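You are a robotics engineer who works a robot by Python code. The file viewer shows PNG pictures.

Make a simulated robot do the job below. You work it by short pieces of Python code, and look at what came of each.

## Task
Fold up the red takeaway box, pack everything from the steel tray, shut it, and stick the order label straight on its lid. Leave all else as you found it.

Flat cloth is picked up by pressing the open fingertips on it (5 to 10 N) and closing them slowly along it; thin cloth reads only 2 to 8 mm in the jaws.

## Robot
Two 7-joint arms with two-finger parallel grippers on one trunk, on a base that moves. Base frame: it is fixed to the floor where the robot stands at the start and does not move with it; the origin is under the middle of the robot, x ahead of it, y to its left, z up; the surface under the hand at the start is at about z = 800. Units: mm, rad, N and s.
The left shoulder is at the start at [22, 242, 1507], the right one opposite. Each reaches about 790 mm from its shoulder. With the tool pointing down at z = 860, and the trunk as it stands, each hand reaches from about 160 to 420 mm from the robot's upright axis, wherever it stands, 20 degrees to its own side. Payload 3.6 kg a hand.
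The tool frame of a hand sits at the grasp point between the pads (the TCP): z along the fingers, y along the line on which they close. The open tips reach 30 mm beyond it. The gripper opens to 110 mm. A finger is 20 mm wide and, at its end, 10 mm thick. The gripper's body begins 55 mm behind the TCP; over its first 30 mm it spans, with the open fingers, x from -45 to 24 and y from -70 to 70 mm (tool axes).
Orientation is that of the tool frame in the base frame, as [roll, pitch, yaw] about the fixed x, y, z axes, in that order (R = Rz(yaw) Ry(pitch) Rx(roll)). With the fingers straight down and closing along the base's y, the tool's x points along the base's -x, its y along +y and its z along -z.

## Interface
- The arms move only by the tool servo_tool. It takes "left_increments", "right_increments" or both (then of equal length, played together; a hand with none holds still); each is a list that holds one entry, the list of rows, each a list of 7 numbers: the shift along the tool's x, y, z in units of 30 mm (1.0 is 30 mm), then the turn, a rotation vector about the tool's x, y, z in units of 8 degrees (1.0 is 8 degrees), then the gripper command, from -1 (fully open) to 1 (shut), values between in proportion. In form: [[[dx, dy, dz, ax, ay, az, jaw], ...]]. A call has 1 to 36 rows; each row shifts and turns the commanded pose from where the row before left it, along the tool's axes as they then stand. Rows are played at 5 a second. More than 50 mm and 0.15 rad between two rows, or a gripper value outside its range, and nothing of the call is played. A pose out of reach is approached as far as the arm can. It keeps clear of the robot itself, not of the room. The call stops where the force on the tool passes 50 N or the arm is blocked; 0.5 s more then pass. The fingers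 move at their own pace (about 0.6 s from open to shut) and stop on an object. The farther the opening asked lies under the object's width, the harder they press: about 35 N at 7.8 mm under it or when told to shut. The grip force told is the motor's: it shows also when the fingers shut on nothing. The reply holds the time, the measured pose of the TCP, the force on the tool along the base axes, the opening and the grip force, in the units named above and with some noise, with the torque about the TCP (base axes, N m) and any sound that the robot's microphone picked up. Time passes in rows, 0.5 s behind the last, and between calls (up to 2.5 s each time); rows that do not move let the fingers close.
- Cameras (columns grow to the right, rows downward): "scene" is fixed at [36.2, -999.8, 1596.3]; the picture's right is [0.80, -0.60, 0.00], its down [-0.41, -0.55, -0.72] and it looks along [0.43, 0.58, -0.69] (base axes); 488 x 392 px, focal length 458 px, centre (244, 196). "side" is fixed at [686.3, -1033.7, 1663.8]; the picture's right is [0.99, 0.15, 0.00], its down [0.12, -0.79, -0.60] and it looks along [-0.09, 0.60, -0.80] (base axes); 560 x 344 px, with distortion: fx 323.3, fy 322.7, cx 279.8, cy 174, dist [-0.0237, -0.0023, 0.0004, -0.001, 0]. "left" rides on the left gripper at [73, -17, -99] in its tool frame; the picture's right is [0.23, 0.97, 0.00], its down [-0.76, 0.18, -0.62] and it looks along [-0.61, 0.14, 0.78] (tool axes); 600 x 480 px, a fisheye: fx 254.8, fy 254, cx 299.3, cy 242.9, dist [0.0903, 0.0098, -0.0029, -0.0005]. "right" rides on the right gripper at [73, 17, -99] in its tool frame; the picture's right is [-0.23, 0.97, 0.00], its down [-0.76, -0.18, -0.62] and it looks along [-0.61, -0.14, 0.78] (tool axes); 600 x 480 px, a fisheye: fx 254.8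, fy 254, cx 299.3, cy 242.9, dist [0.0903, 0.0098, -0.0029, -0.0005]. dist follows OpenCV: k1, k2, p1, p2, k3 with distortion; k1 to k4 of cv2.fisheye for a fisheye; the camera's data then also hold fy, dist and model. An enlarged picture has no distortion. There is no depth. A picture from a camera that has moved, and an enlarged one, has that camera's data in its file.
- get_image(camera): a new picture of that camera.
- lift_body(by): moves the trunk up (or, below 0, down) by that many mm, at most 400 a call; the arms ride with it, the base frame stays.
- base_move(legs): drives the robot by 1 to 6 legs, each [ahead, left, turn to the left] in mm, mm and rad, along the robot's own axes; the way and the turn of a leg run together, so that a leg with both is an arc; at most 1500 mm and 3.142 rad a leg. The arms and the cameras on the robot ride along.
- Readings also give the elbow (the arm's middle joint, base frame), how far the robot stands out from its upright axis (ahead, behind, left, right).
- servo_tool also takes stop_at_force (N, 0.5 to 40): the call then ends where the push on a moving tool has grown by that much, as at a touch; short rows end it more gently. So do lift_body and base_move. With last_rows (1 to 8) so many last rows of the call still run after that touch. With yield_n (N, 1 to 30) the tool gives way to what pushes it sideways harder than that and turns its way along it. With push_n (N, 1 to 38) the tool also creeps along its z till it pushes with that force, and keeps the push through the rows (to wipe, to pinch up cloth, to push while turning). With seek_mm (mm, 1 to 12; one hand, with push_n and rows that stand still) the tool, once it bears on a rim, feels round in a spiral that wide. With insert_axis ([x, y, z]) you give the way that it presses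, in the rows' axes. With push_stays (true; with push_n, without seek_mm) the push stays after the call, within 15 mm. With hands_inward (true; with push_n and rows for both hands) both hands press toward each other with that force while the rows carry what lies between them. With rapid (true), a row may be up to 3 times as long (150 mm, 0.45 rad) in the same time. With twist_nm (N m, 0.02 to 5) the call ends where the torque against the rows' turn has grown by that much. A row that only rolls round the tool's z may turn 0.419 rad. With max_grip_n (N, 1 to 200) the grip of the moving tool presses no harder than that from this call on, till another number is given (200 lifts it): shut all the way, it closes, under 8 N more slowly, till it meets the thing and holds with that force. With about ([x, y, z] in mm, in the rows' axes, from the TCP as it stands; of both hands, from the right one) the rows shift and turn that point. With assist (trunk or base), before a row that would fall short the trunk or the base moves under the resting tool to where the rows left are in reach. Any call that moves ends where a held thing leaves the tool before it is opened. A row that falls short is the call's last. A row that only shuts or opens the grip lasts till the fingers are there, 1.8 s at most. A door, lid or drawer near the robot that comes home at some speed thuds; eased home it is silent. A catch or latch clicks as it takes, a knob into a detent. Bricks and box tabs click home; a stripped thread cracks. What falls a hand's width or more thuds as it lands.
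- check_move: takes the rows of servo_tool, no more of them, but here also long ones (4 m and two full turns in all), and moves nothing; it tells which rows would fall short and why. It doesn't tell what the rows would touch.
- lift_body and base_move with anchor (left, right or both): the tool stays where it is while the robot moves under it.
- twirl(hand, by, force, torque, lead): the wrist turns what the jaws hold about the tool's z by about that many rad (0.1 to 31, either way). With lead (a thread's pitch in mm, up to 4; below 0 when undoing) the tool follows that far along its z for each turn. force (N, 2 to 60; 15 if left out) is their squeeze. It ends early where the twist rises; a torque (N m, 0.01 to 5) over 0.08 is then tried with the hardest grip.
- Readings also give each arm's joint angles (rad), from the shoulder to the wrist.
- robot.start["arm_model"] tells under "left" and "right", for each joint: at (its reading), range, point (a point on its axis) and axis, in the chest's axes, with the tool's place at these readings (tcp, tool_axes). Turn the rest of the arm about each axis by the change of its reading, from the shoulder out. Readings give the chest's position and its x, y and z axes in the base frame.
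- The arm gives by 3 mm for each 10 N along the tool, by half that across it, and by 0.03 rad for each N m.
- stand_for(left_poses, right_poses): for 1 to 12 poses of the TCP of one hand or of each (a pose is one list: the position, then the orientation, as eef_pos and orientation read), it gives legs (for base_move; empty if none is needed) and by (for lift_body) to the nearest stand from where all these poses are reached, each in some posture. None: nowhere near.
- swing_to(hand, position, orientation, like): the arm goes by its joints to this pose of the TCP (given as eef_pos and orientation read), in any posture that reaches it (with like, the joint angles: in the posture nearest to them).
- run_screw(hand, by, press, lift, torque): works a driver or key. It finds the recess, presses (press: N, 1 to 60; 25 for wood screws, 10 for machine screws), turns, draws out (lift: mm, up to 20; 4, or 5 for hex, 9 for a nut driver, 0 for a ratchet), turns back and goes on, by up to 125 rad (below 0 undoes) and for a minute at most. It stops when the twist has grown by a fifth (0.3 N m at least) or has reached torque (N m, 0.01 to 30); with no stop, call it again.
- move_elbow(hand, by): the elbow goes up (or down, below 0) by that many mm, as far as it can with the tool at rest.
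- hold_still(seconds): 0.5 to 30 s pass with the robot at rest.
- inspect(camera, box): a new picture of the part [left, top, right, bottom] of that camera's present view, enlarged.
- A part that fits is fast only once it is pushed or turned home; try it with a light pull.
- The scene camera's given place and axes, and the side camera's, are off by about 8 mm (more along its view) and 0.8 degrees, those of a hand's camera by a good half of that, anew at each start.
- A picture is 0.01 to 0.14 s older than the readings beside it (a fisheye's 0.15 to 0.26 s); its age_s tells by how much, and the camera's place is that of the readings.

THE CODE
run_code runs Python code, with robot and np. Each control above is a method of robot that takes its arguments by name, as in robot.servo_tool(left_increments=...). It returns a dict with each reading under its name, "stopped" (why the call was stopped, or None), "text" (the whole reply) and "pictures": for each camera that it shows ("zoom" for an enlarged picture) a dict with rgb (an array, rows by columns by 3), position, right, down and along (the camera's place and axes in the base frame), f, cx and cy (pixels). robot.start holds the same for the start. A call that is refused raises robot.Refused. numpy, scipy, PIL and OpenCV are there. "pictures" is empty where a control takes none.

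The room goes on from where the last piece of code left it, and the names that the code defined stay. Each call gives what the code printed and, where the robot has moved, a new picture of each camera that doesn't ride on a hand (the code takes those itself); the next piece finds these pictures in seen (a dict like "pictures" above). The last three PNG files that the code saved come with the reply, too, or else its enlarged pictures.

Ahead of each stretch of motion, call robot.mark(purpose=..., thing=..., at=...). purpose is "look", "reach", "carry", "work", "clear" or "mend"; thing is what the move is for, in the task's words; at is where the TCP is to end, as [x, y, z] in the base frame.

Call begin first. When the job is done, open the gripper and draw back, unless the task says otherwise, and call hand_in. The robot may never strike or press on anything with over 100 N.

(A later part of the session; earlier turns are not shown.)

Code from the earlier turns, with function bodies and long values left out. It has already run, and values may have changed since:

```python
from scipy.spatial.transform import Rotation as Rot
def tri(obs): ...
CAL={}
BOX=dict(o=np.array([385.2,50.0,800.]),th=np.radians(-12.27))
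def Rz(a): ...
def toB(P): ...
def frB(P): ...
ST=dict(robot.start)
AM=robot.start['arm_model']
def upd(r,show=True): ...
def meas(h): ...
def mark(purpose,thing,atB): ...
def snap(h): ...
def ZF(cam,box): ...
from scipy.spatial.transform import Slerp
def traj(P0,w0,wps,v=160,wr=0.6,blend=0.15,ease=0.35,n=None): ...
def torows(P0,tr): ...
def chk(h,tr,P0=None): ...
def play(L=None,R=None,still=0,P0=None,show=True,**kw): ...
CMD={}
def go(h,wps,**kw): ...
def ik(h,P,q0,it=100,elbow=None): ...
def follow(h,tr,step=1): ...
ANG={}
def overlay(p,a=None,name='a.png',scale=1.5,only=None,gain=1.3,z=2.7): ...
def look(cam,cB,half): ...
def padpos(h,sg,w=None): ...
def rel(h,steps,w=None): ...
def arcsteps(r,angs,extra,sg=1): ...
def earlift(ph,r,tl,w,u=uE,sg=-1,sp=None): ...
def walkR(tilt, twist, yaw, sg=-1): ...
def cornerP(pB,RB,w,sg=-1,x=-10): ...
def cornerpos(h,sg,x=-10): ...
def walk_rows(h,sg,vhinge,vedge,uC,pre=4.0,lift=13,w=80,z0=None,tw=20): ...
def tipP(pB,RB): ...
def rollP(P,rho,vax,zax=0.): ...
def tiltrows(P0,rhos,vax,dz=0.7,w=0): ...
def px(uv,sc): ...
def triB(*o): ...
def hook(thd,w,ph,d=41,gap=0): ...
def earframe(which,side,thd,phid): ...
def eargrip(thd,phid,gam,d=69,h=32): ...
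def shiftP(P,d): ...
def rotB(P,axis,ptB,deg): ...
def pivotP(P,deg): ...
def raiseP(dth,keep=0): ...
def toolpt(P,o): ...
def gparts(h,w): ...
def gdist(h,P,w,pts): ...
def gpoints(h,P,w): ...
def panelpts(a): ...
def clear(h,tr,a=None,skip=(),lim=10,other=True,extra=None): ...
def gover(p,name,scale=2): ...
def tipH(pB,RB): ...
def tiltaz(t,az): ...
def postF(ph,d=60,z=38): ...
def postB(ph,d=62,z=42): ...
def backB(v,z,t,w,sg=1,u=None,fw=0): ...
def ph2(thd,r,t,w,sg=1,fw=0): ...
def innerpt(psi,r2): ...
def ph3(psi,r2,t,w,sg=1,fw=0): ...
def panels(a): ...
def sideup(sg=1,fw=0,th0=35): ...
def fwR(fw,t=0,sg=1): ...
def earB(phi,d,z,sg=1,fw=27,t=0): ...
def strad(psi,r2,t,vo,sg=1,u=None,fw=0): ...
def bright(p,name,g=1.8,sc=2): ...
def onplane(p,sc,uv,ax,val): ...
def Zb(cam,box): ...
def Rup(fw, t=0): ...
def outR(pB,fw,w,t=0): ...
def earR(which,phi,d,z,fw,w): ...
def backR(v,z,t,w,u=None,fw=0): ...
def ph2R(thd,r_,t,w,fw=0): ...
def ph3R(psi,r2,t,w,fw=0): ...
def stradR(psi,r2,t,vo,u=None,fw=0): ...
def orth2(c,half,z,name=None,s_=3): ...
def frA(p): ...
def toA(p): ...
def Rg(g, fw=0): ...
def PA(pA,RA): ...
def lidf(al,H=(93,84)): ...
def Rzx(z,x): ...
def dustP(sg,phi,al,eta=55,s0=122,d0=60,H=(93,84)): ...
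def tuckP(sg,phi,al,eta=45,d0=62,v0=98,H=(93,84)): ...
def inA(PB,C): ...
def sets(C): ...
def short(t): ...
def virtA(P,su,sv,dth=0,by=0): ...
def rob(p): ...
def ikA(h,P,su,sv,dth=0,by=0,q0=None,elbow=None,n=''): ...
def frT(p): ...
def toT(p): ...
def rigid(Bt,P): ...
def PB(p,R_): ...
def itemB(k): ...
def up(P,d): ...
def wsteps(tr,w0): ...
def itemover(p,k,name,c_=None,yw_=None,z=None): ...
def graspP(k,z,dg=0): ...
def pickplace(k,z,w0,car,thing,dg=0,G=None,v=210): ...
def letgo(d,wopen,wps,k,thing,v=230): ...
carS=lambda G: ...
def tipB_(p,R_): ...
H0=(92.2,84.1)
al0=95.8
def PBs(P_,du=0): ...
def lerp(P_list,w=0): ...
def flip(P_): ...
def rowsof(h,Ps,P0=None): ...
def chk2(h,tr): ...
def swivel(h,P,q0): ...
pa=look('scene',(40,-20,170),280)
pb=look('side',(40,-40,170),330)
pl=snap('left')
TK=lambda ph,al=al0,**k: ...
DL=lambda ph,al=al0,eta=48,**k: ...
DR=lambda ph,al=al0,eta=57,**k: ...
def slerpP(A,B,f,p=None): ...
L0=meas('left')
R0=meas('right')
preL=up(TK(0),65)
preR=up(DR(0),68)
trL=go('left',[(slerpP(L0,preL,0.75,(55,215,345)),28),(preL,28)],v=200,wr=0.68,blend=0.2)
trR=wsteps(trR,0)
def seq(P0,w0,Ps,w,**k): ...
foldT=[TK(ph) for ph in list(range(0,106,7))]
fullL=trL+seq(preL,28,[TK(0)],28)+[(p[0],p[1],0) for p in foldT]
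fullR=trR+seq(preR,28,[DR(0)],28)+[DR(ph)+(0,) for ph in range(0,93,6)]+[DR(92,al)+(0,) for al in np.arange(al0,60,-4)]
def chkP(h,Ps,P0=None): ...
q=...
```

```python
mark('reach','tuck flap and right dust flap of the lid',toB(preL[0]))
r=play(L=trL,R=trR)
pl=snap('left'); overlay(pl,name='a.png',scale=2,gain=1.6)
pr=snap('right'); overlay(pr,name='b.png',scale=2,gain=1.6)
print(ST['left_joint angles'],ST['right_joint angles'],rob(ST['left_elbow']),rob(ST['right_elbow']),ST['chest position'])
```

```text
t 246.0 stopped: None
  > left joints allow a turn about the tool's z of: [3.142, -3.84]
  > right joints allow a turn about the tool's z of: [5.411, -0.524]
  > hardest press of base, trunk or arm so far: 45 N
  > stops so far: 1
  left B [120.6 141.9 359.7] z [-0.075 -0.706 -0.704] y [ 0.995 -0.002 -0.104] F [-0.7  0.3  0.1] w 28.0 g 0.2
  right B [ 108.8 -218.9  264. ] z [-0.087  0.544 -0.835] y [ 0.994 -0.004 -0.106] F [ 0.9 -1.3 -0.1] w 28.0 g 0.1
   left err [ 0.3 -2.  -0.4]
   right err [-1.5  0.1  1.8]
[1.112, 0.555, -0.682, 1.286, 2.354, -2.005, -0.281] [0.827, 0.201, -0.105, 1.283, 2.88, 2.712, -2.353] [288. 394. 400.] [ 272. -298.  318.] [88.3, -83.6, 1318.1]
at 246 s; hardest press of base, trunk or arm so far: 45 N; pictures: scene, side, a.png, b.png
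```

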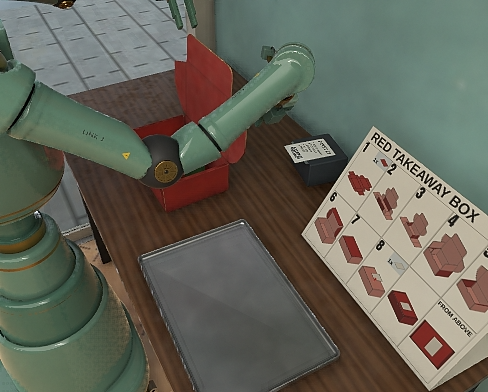

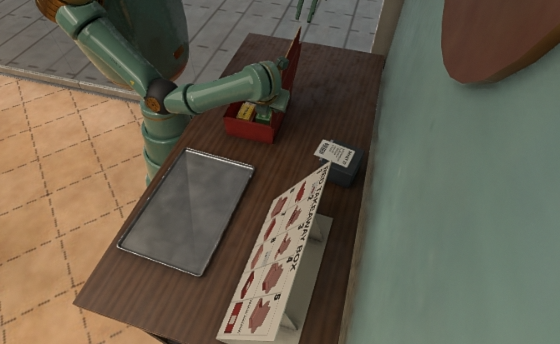

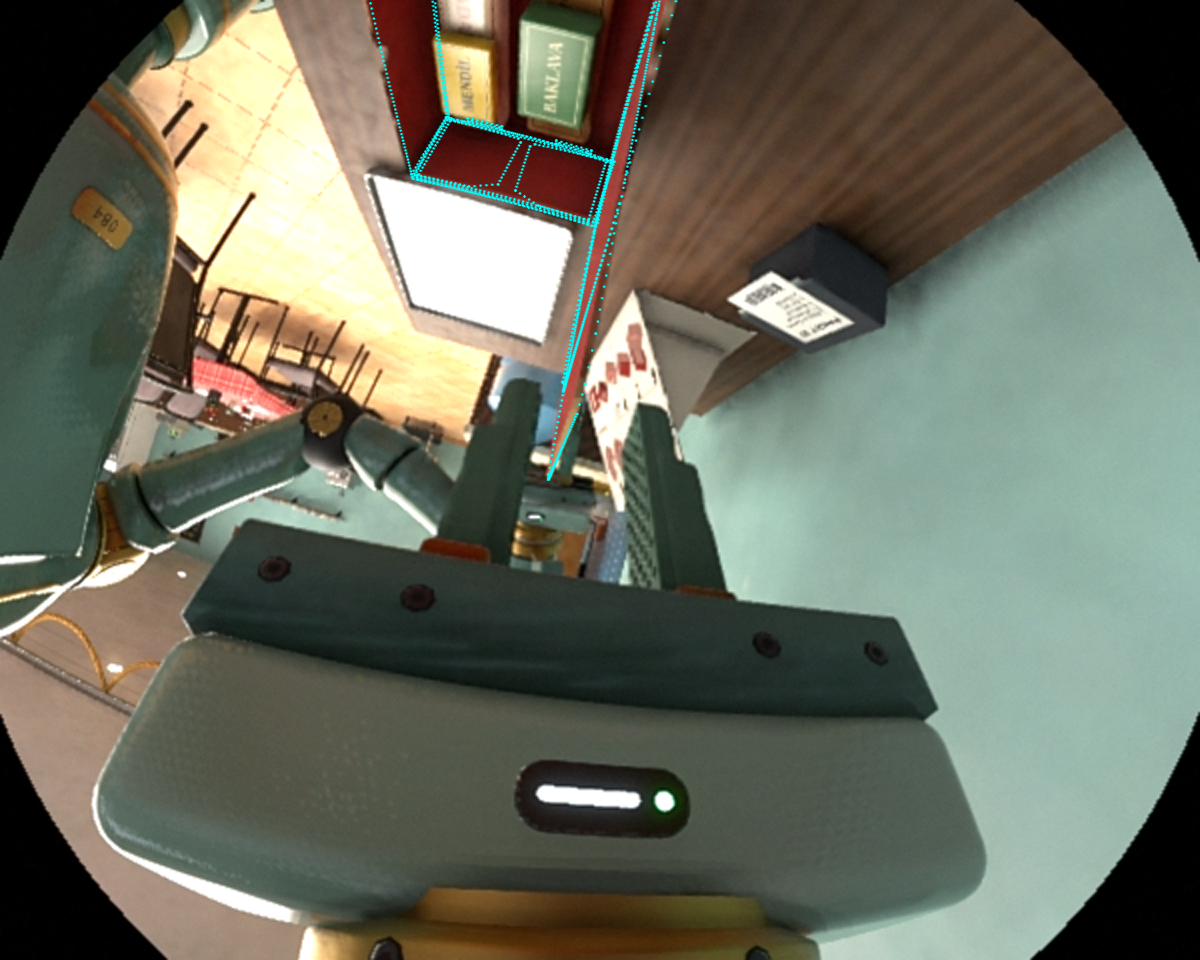

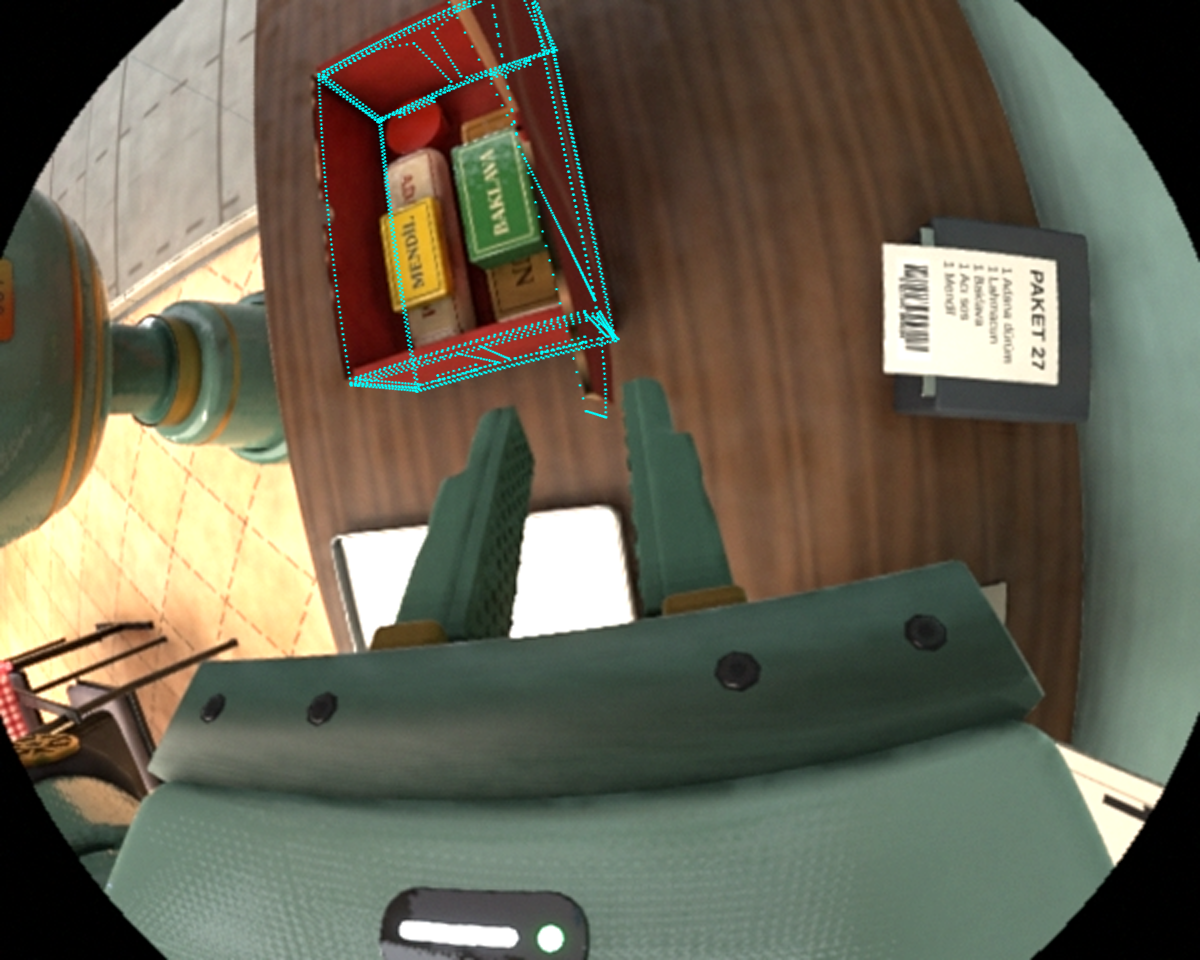

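```python
prL=pr; plL=pl
labR=ZF('right',[420,85,580,213]); labL=ZF('left',[345,95,465,191])
bright(labR,'a.png',1.0,2); bright(labL,'b.png',1.0,2)
zr=ZF('right',[130,0,400,216]); overlay(zr,name='c.png',scale=2,gain=2.0)
```

```text
at 246 s; hardest press of base, trunk or arm so far: 45 N; pictures: a.png, b.png, c.png
```

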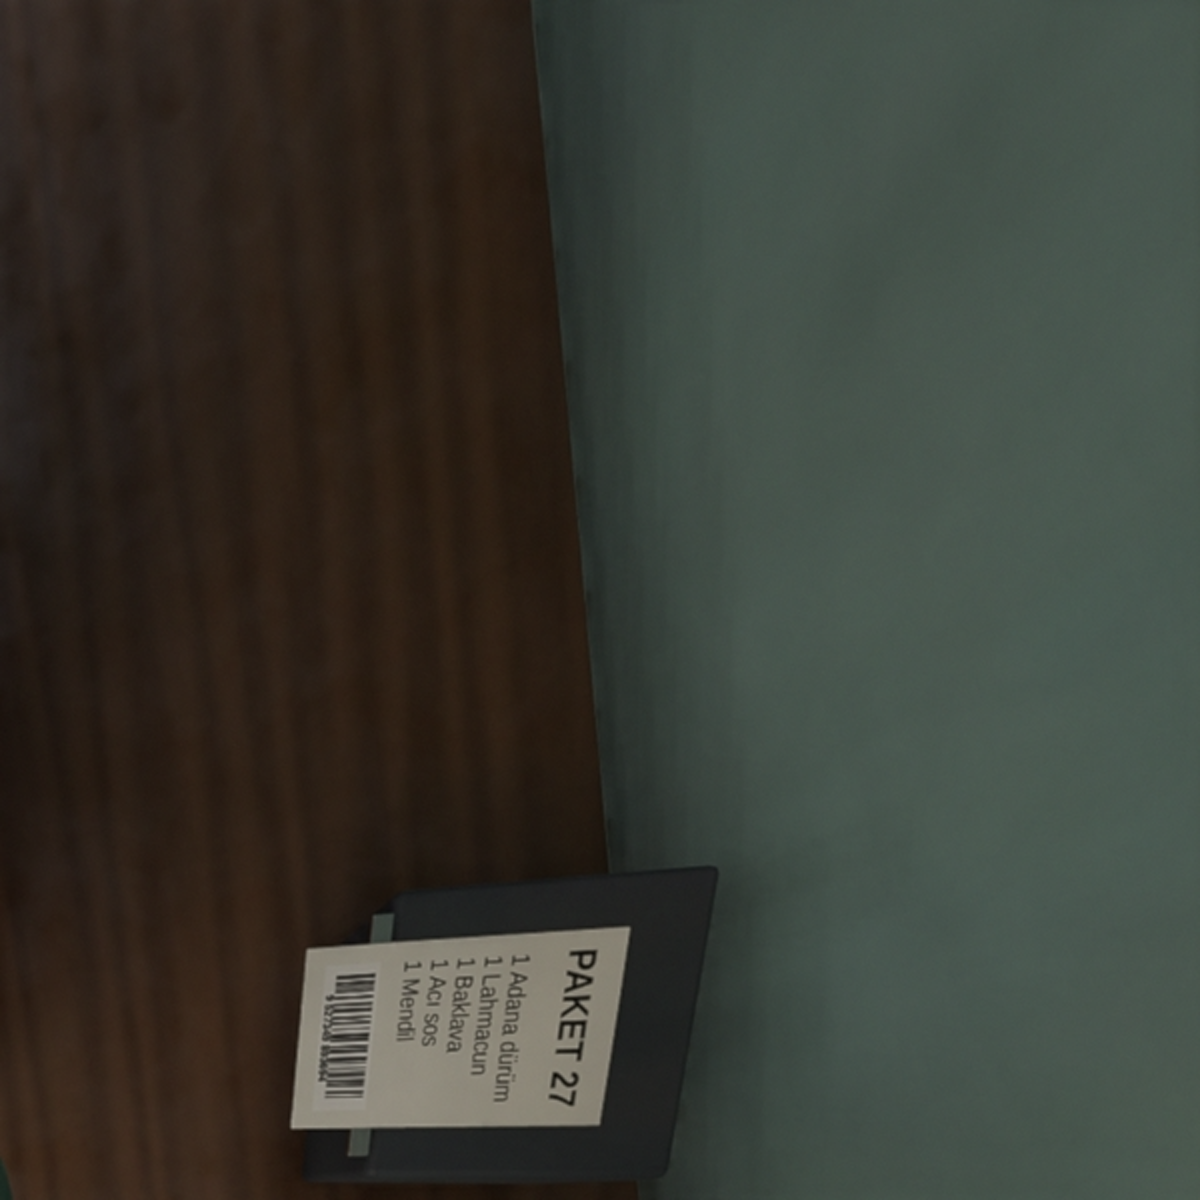

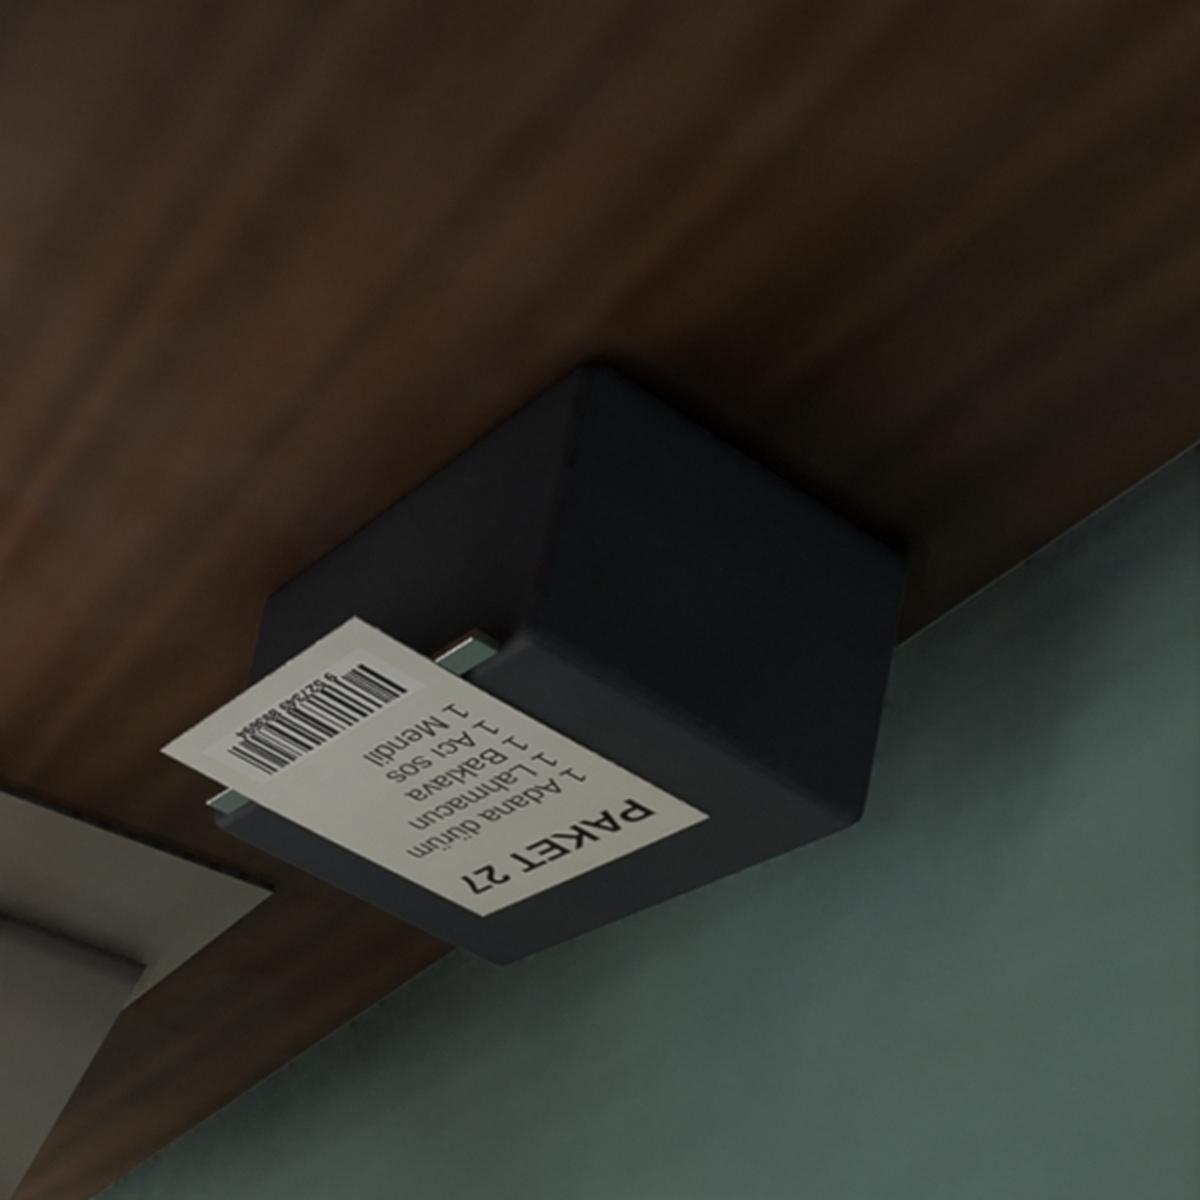

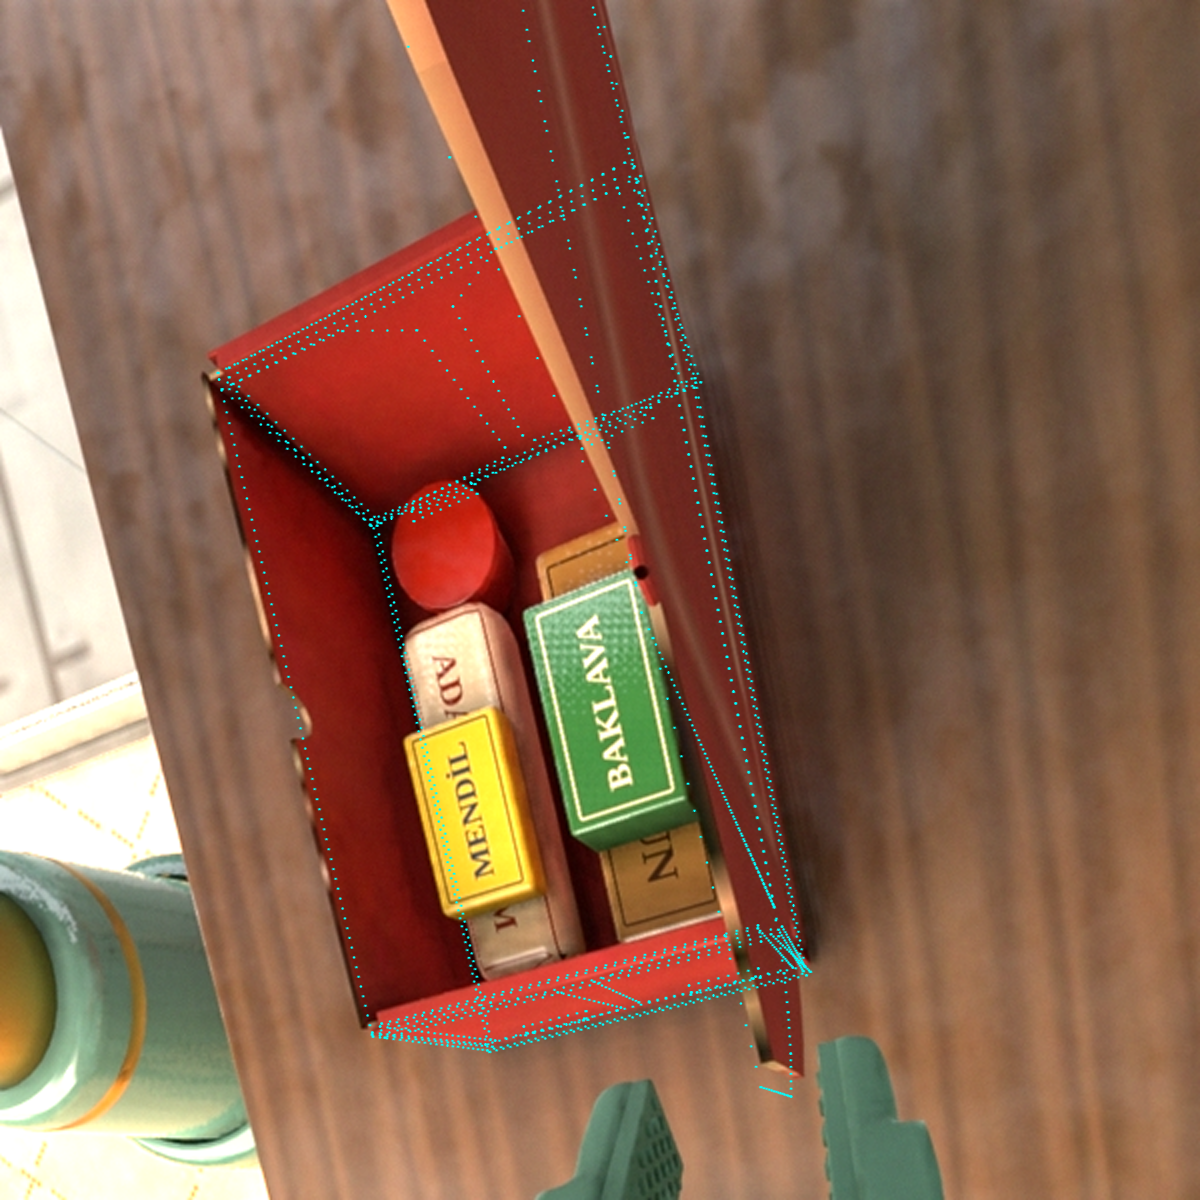

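```python
LC={}
for nm,a,b in (('NL',(307,948),(355,616)),('NR',(290,1128),(161,750)),('FL',(630,926),(709,817)),('FR',(601,1125),(483,917))):
    X_,r_=tri([(labR,px(a,2)),(labL,px(b,2))]); LC[nm]=X_; print(nm,X_.round(1),toB(X_).round(1),np.round(r_,1))
print([np.linalg.norm(LC[a]-LC[b]).round(1) for a,b in (('NL','NR'),('FL','FR'),('NL','FL'),('NR','FR'))])
for nm,a,b in (('bar near L',(372,914),(471,637)),('bar near R',(348,1157),(206,802))):
    print(nm,triB((labR,2,a),(labL,2,b)))
print(zr['f'],toB(zr['position']))
zl=ZF('left',[240,140,360,260]); overlay(zl,name='a.png',scale=2,gain=2.0)
zl2=ZF('left',[180,0,380,160]); overlay(zl2,name='b.png',scale=2,gain=2.0)
zs=look('side',(100,-150,150),160); overlay(zs,name='c.png',scale=2,gain=1.5)
```

```text
NL [ 730.7 -269.3  875.3] [ 264.2 -120.5   75.3] [0.8 0.8]
NR [ 704.9 -341.1  874.5] [ 248.6 -195.2   74.5] [0.6 0.6]
FL [ 837.4 -308.4  876.5] [ 375.3 -144.5   76.5] [1.1 1.1]
FR [ 812.2 -380.4  875.8] [ 360.3 -219.3   75.8] [1.2 1.2]
[np.float64(76.3), np.float64(76.3), np.float64(113.6), np.float64(114.3)]
bar near L (array([ 289.8, -113.9,   75.5]), array([0.8, 0.8]))
bar near R (array([ 270.1, -213. ,   73.5]), array([0.8, 0.8]))
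391.1 [ 141.513 -206.766  378.323]
at 246 s; hardest press of base, trunk or arm so far: 45 N; pictures: a.png, b.png, c.png
```

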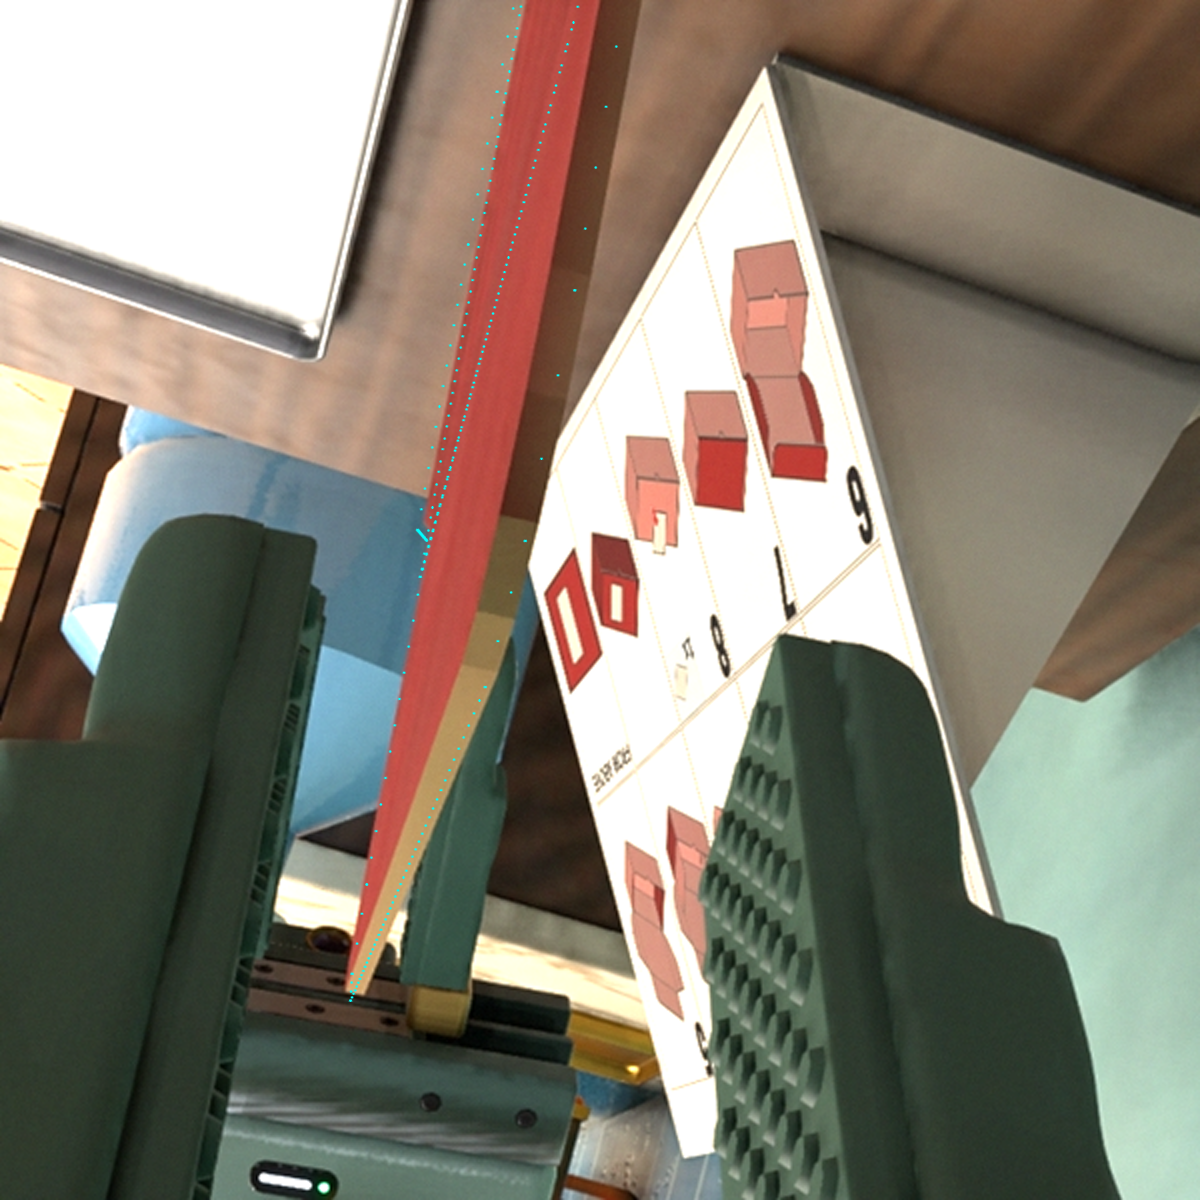

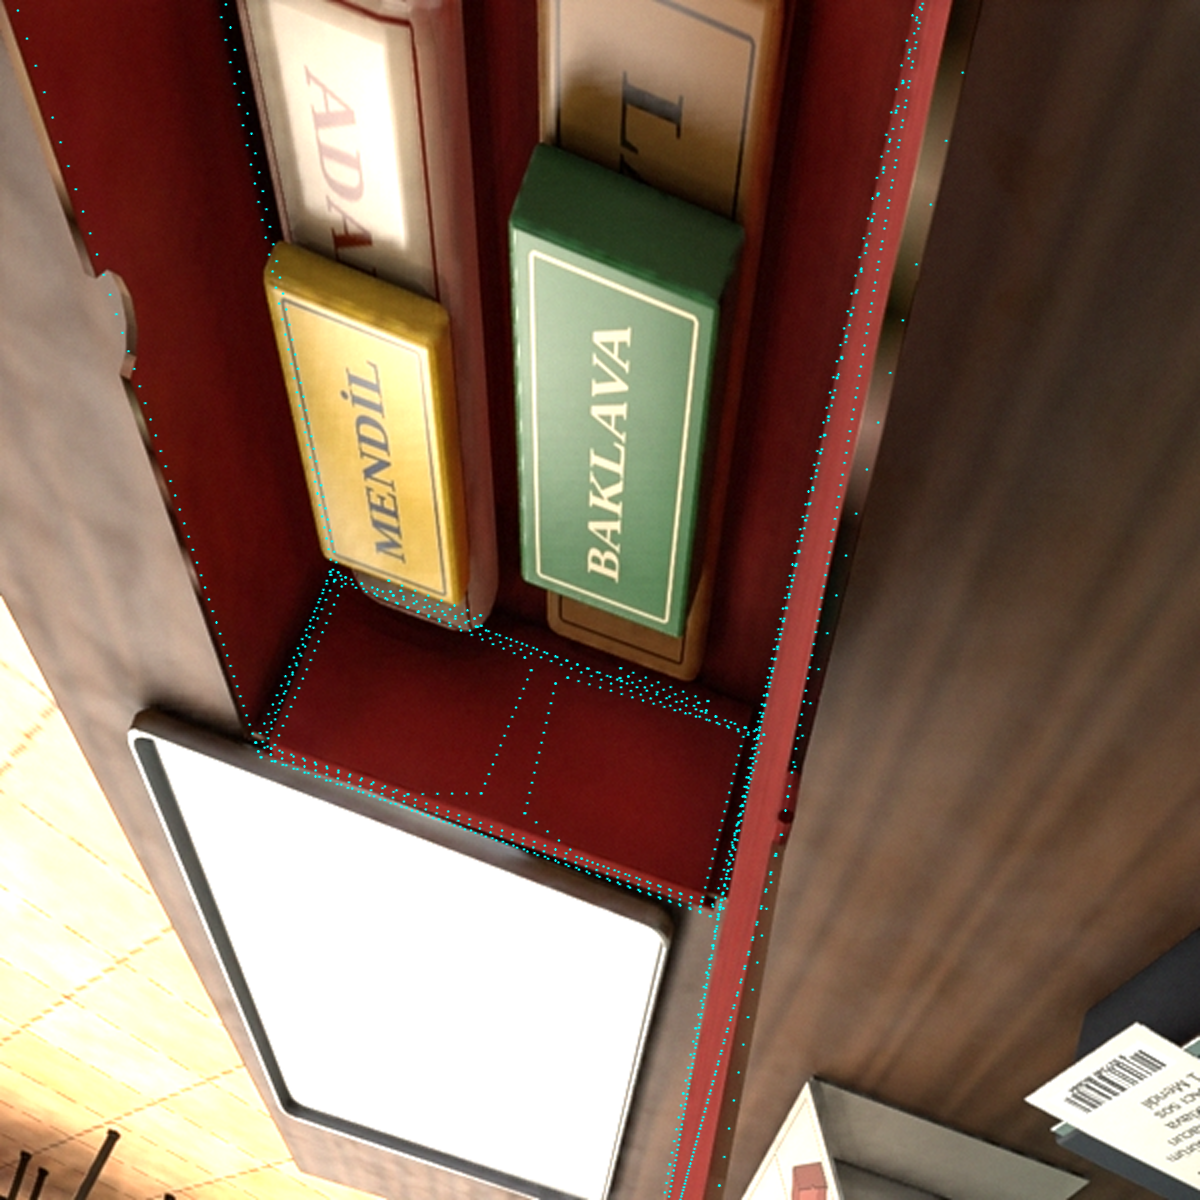

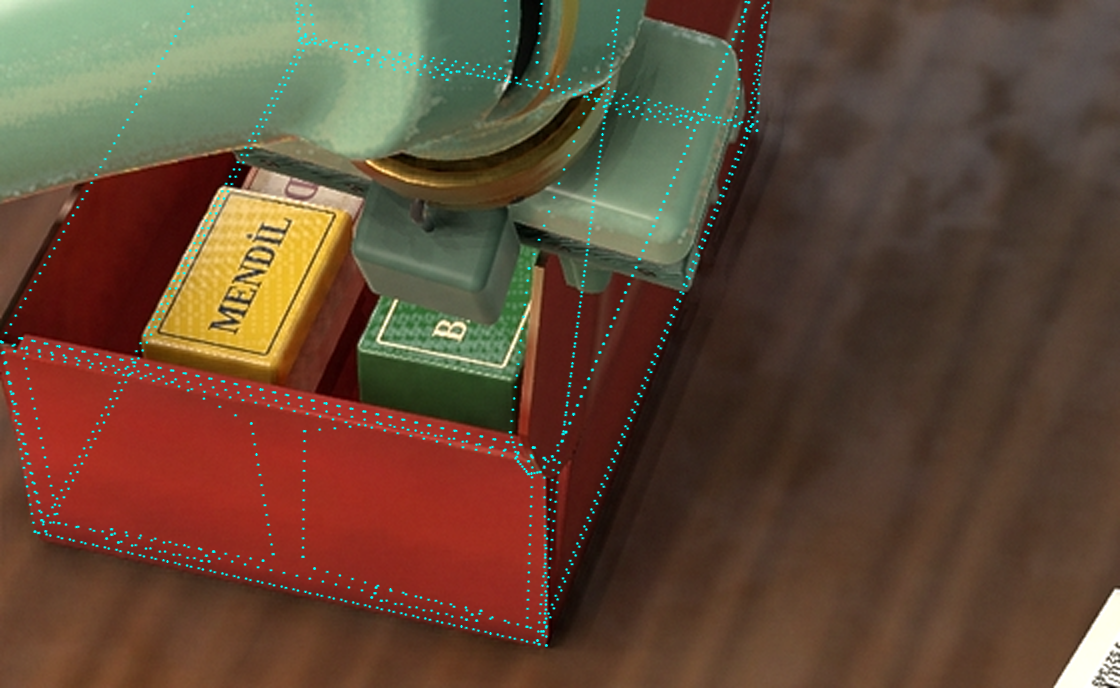

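```python
BOX['o']=BOX['o']+Rz(BOX['th'])@[0.3,3.5,0]; ANG['front']=84
tr1=traj(CMD['left'],28,[(TK(0),28)],v=130,ease=0.3); tr1=tr1+[(tr1[-1][0],tr1[-1][1],0)]*2
phs=list(np.linspace(0,106,22)[1:])+list(np.linspace(106,56,11)[1:])
tr2=traj(TK(0),0,[(TK(ph),0) for ph in phs],wr=0.62,blend=0.06,ease=0.3)
print(len(tr1),len(tr2)); chk2('left',tr1+tr2)
for ph in (30,60,90,106):
    a=dict(ANG,tuck=ph); clear('left',[TK(ph)+(2.7,)],a=a,skip=('tuck',),lim=25)
mark('reach','tuck flap of the lid',toB(TK(0)[0]))
r=play(L=tr1,P0={'left':CMD['left']},max_grip_n=200)
if r['stopped'] is None and 0.8<ST['left_grip_width']<5:
    mark('work','fold the tuck flap of the lid',toB(TK(56)[0]))
    r=play(L=tr2,P0={'left':CMD['left']})
print(ST['left_wrist_torque'])
```

```text
6 24
    left ok
left clearances: {}
left clearances: {}
left clearances: {}
left clearances: {}
t 248.5 stopped: None
  > left_mean force: [0.33, -0.4, 0.12]
  > right_mean force: [-0.3, 0.11, -0.08]
  > left joints allow a turn about the tool's z of: [3.142, -3.84]
  > hardest press of base, trunk or arm so far: 45 N
  > stops so far: 1
  left B [113.5  96.5 315.2] z [-0.071 -0.708 -0.702] y [ 0.995  0.001 -0.102] F [0.4 0.4 0.7] w 2.0 g 35.6
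  right B [ 109.1 -221.3  264.6] z [-0.087  0.544 -0.835] y [ 0.994 -0.004 -0.106] F [-0.4 -0.4 -0.1] w 28.0 g 0.2
   left err [-2.1 -1.5  0.8]
t 253.9 stopped: None
  > left joints allow a turn about the tool's z of: [2.094, -4.189]
  > hardest press of base, trunk or arm so far: 45 N
  > stops so far: 1
  left B [ 59.5  96.4 292.4] z [ 0.542 -0.704 -0.458] y [ 0.639 -0.008  0.769] F [ 1.1 -1.2  4.2] w 2.0 g 35.2
  right B [ 108.8 -221.8  264.3] z [-0.086  0.546 -0.833] y [ 0.994 -0.004 -0.105] F [ 0.7 -0.1  0.2] w 28.0 g 0.1
   left err [-2.2 -1.6 -0. ]
[0.25, -0.18, -0.06]
at 254 s; hardest press of base, trunk or arm so far: 45 N; pictures: scene, side
```

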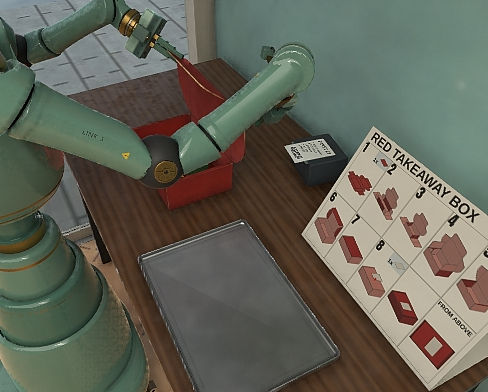

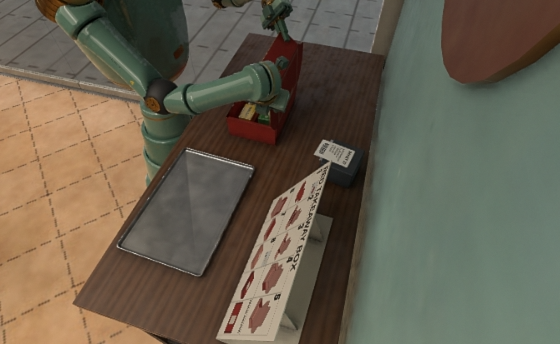

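```python
ANG['tuck']=56
pa=look('scene',(40,-20,170),280); 
overlay(pa,name='a.png',scale=2,gain=1.3)
zr=ZF('right',[110,0,400,232]); overlay(zr,name='b.png',scale=2,gain=1.8)
pl=snap('left'); overlay(pl,name='c.png',scale=2,gain=1.6)
```

```text
at 254 s; hardest press of base, trunk or arm so far: 45 N; pictures: a.png, b.png, c.png
```

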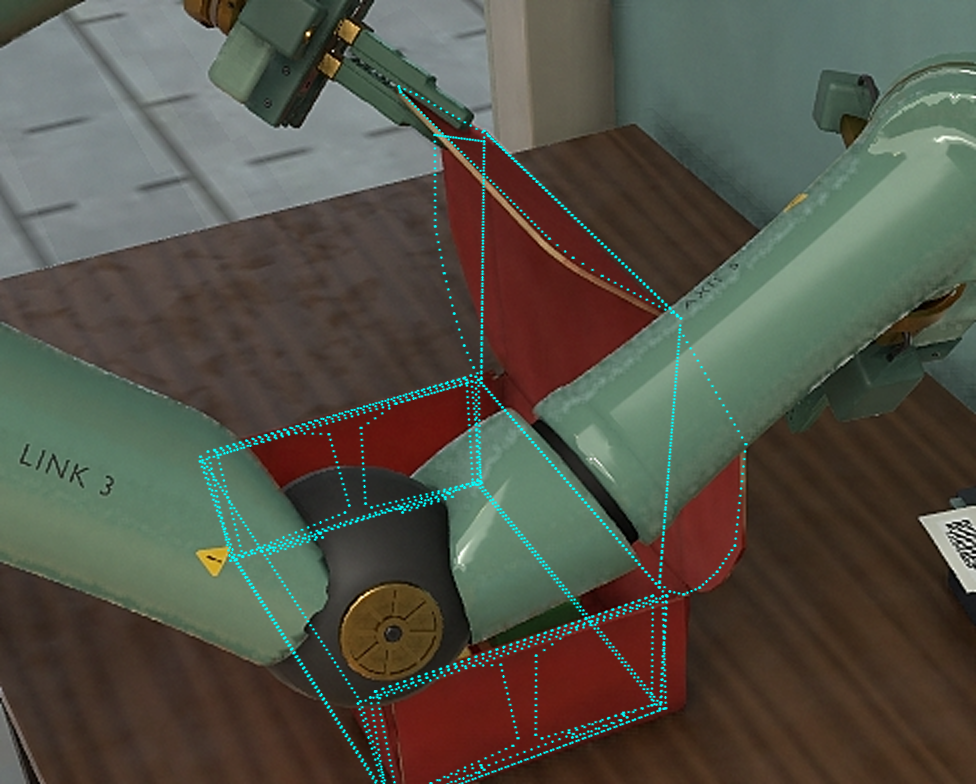

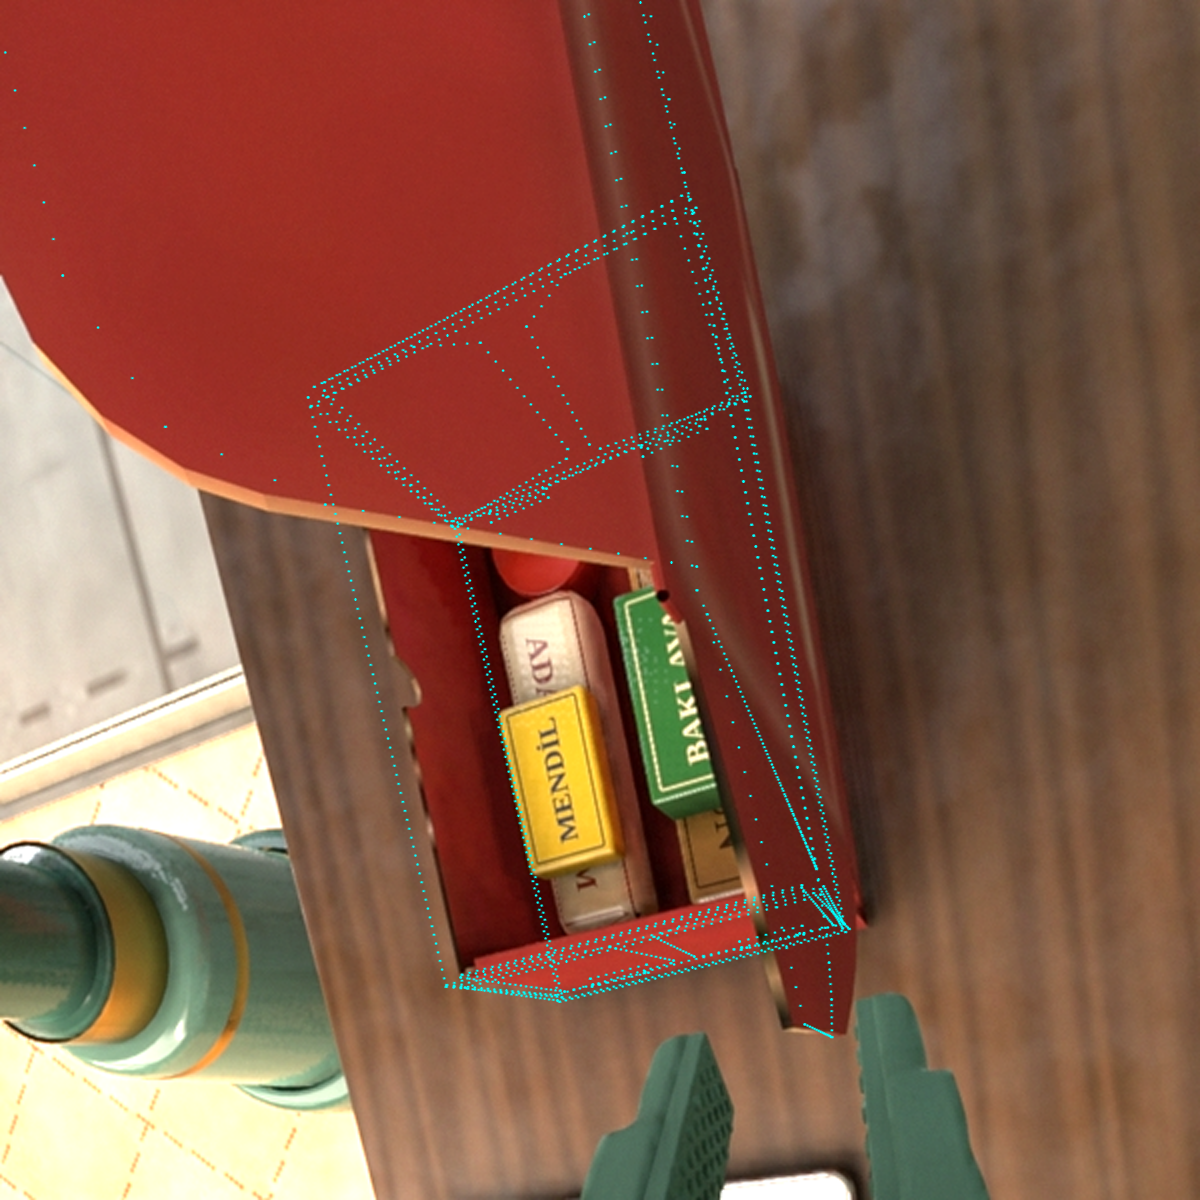

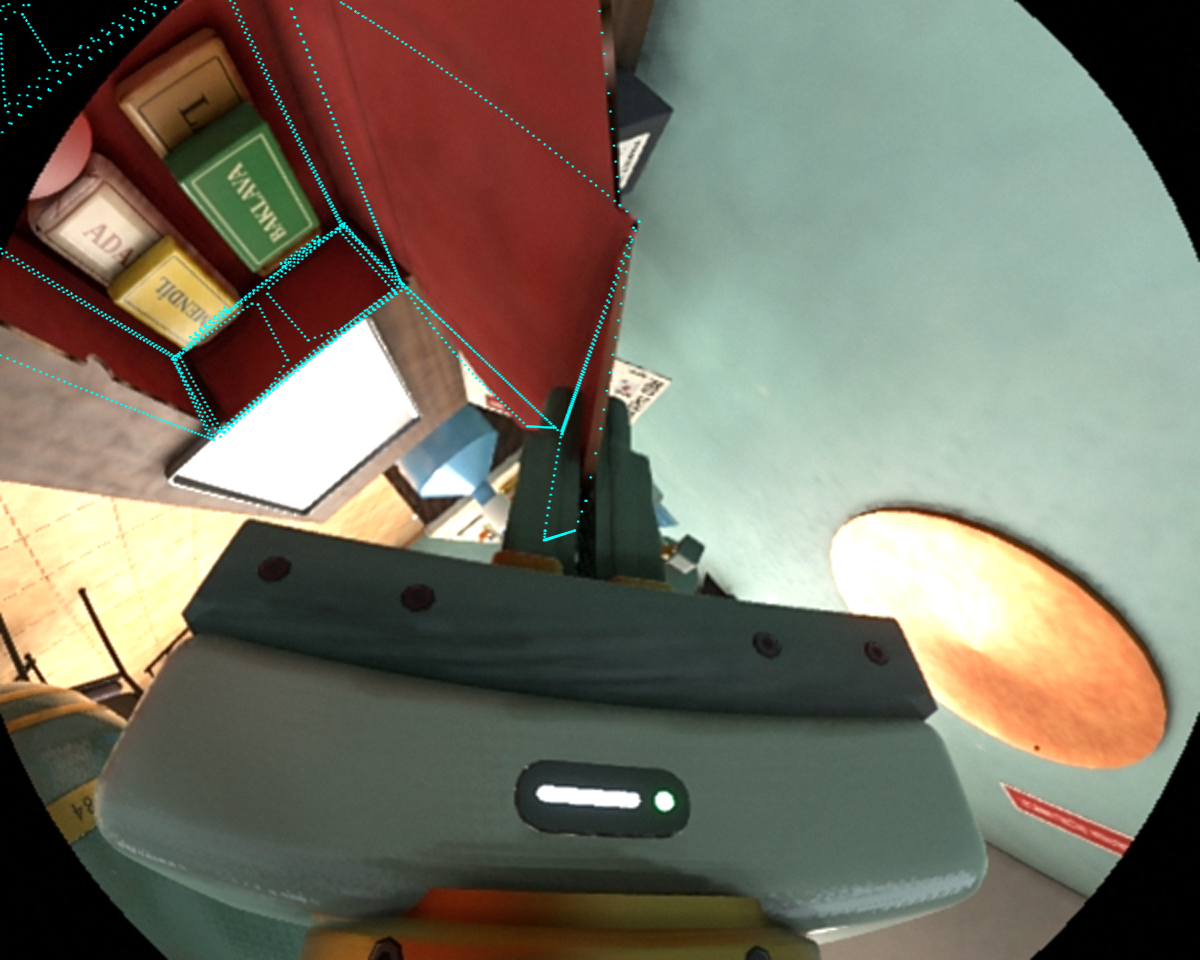

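```python
for cam in('scene','side'): CAL[cam]=(np.asarray(CAL[cam][0])+[0.4,3.5,0],CAL[cam][1])
pa=look('scene',(40,-100,70),150); pb=look('side',(40,-100,70),190)
BOX['o']=BOX['o']+Rz(BOX['th'])@[13,0,0]; ANG['lid']=4
overlay(pa,name='a.png',scale=2,gain=1.5); overlay(pb,name='b.png',scale=2,gain=1.6)
zl=ZF('left',[0,0,330,264]); overlay(zl,name='c.png',scale=2,gain=2.0)
```

```text
at 254 s; hardest press of base, trunk or arm so far: 45 N; pictures: a.png, b.png, c.png
```

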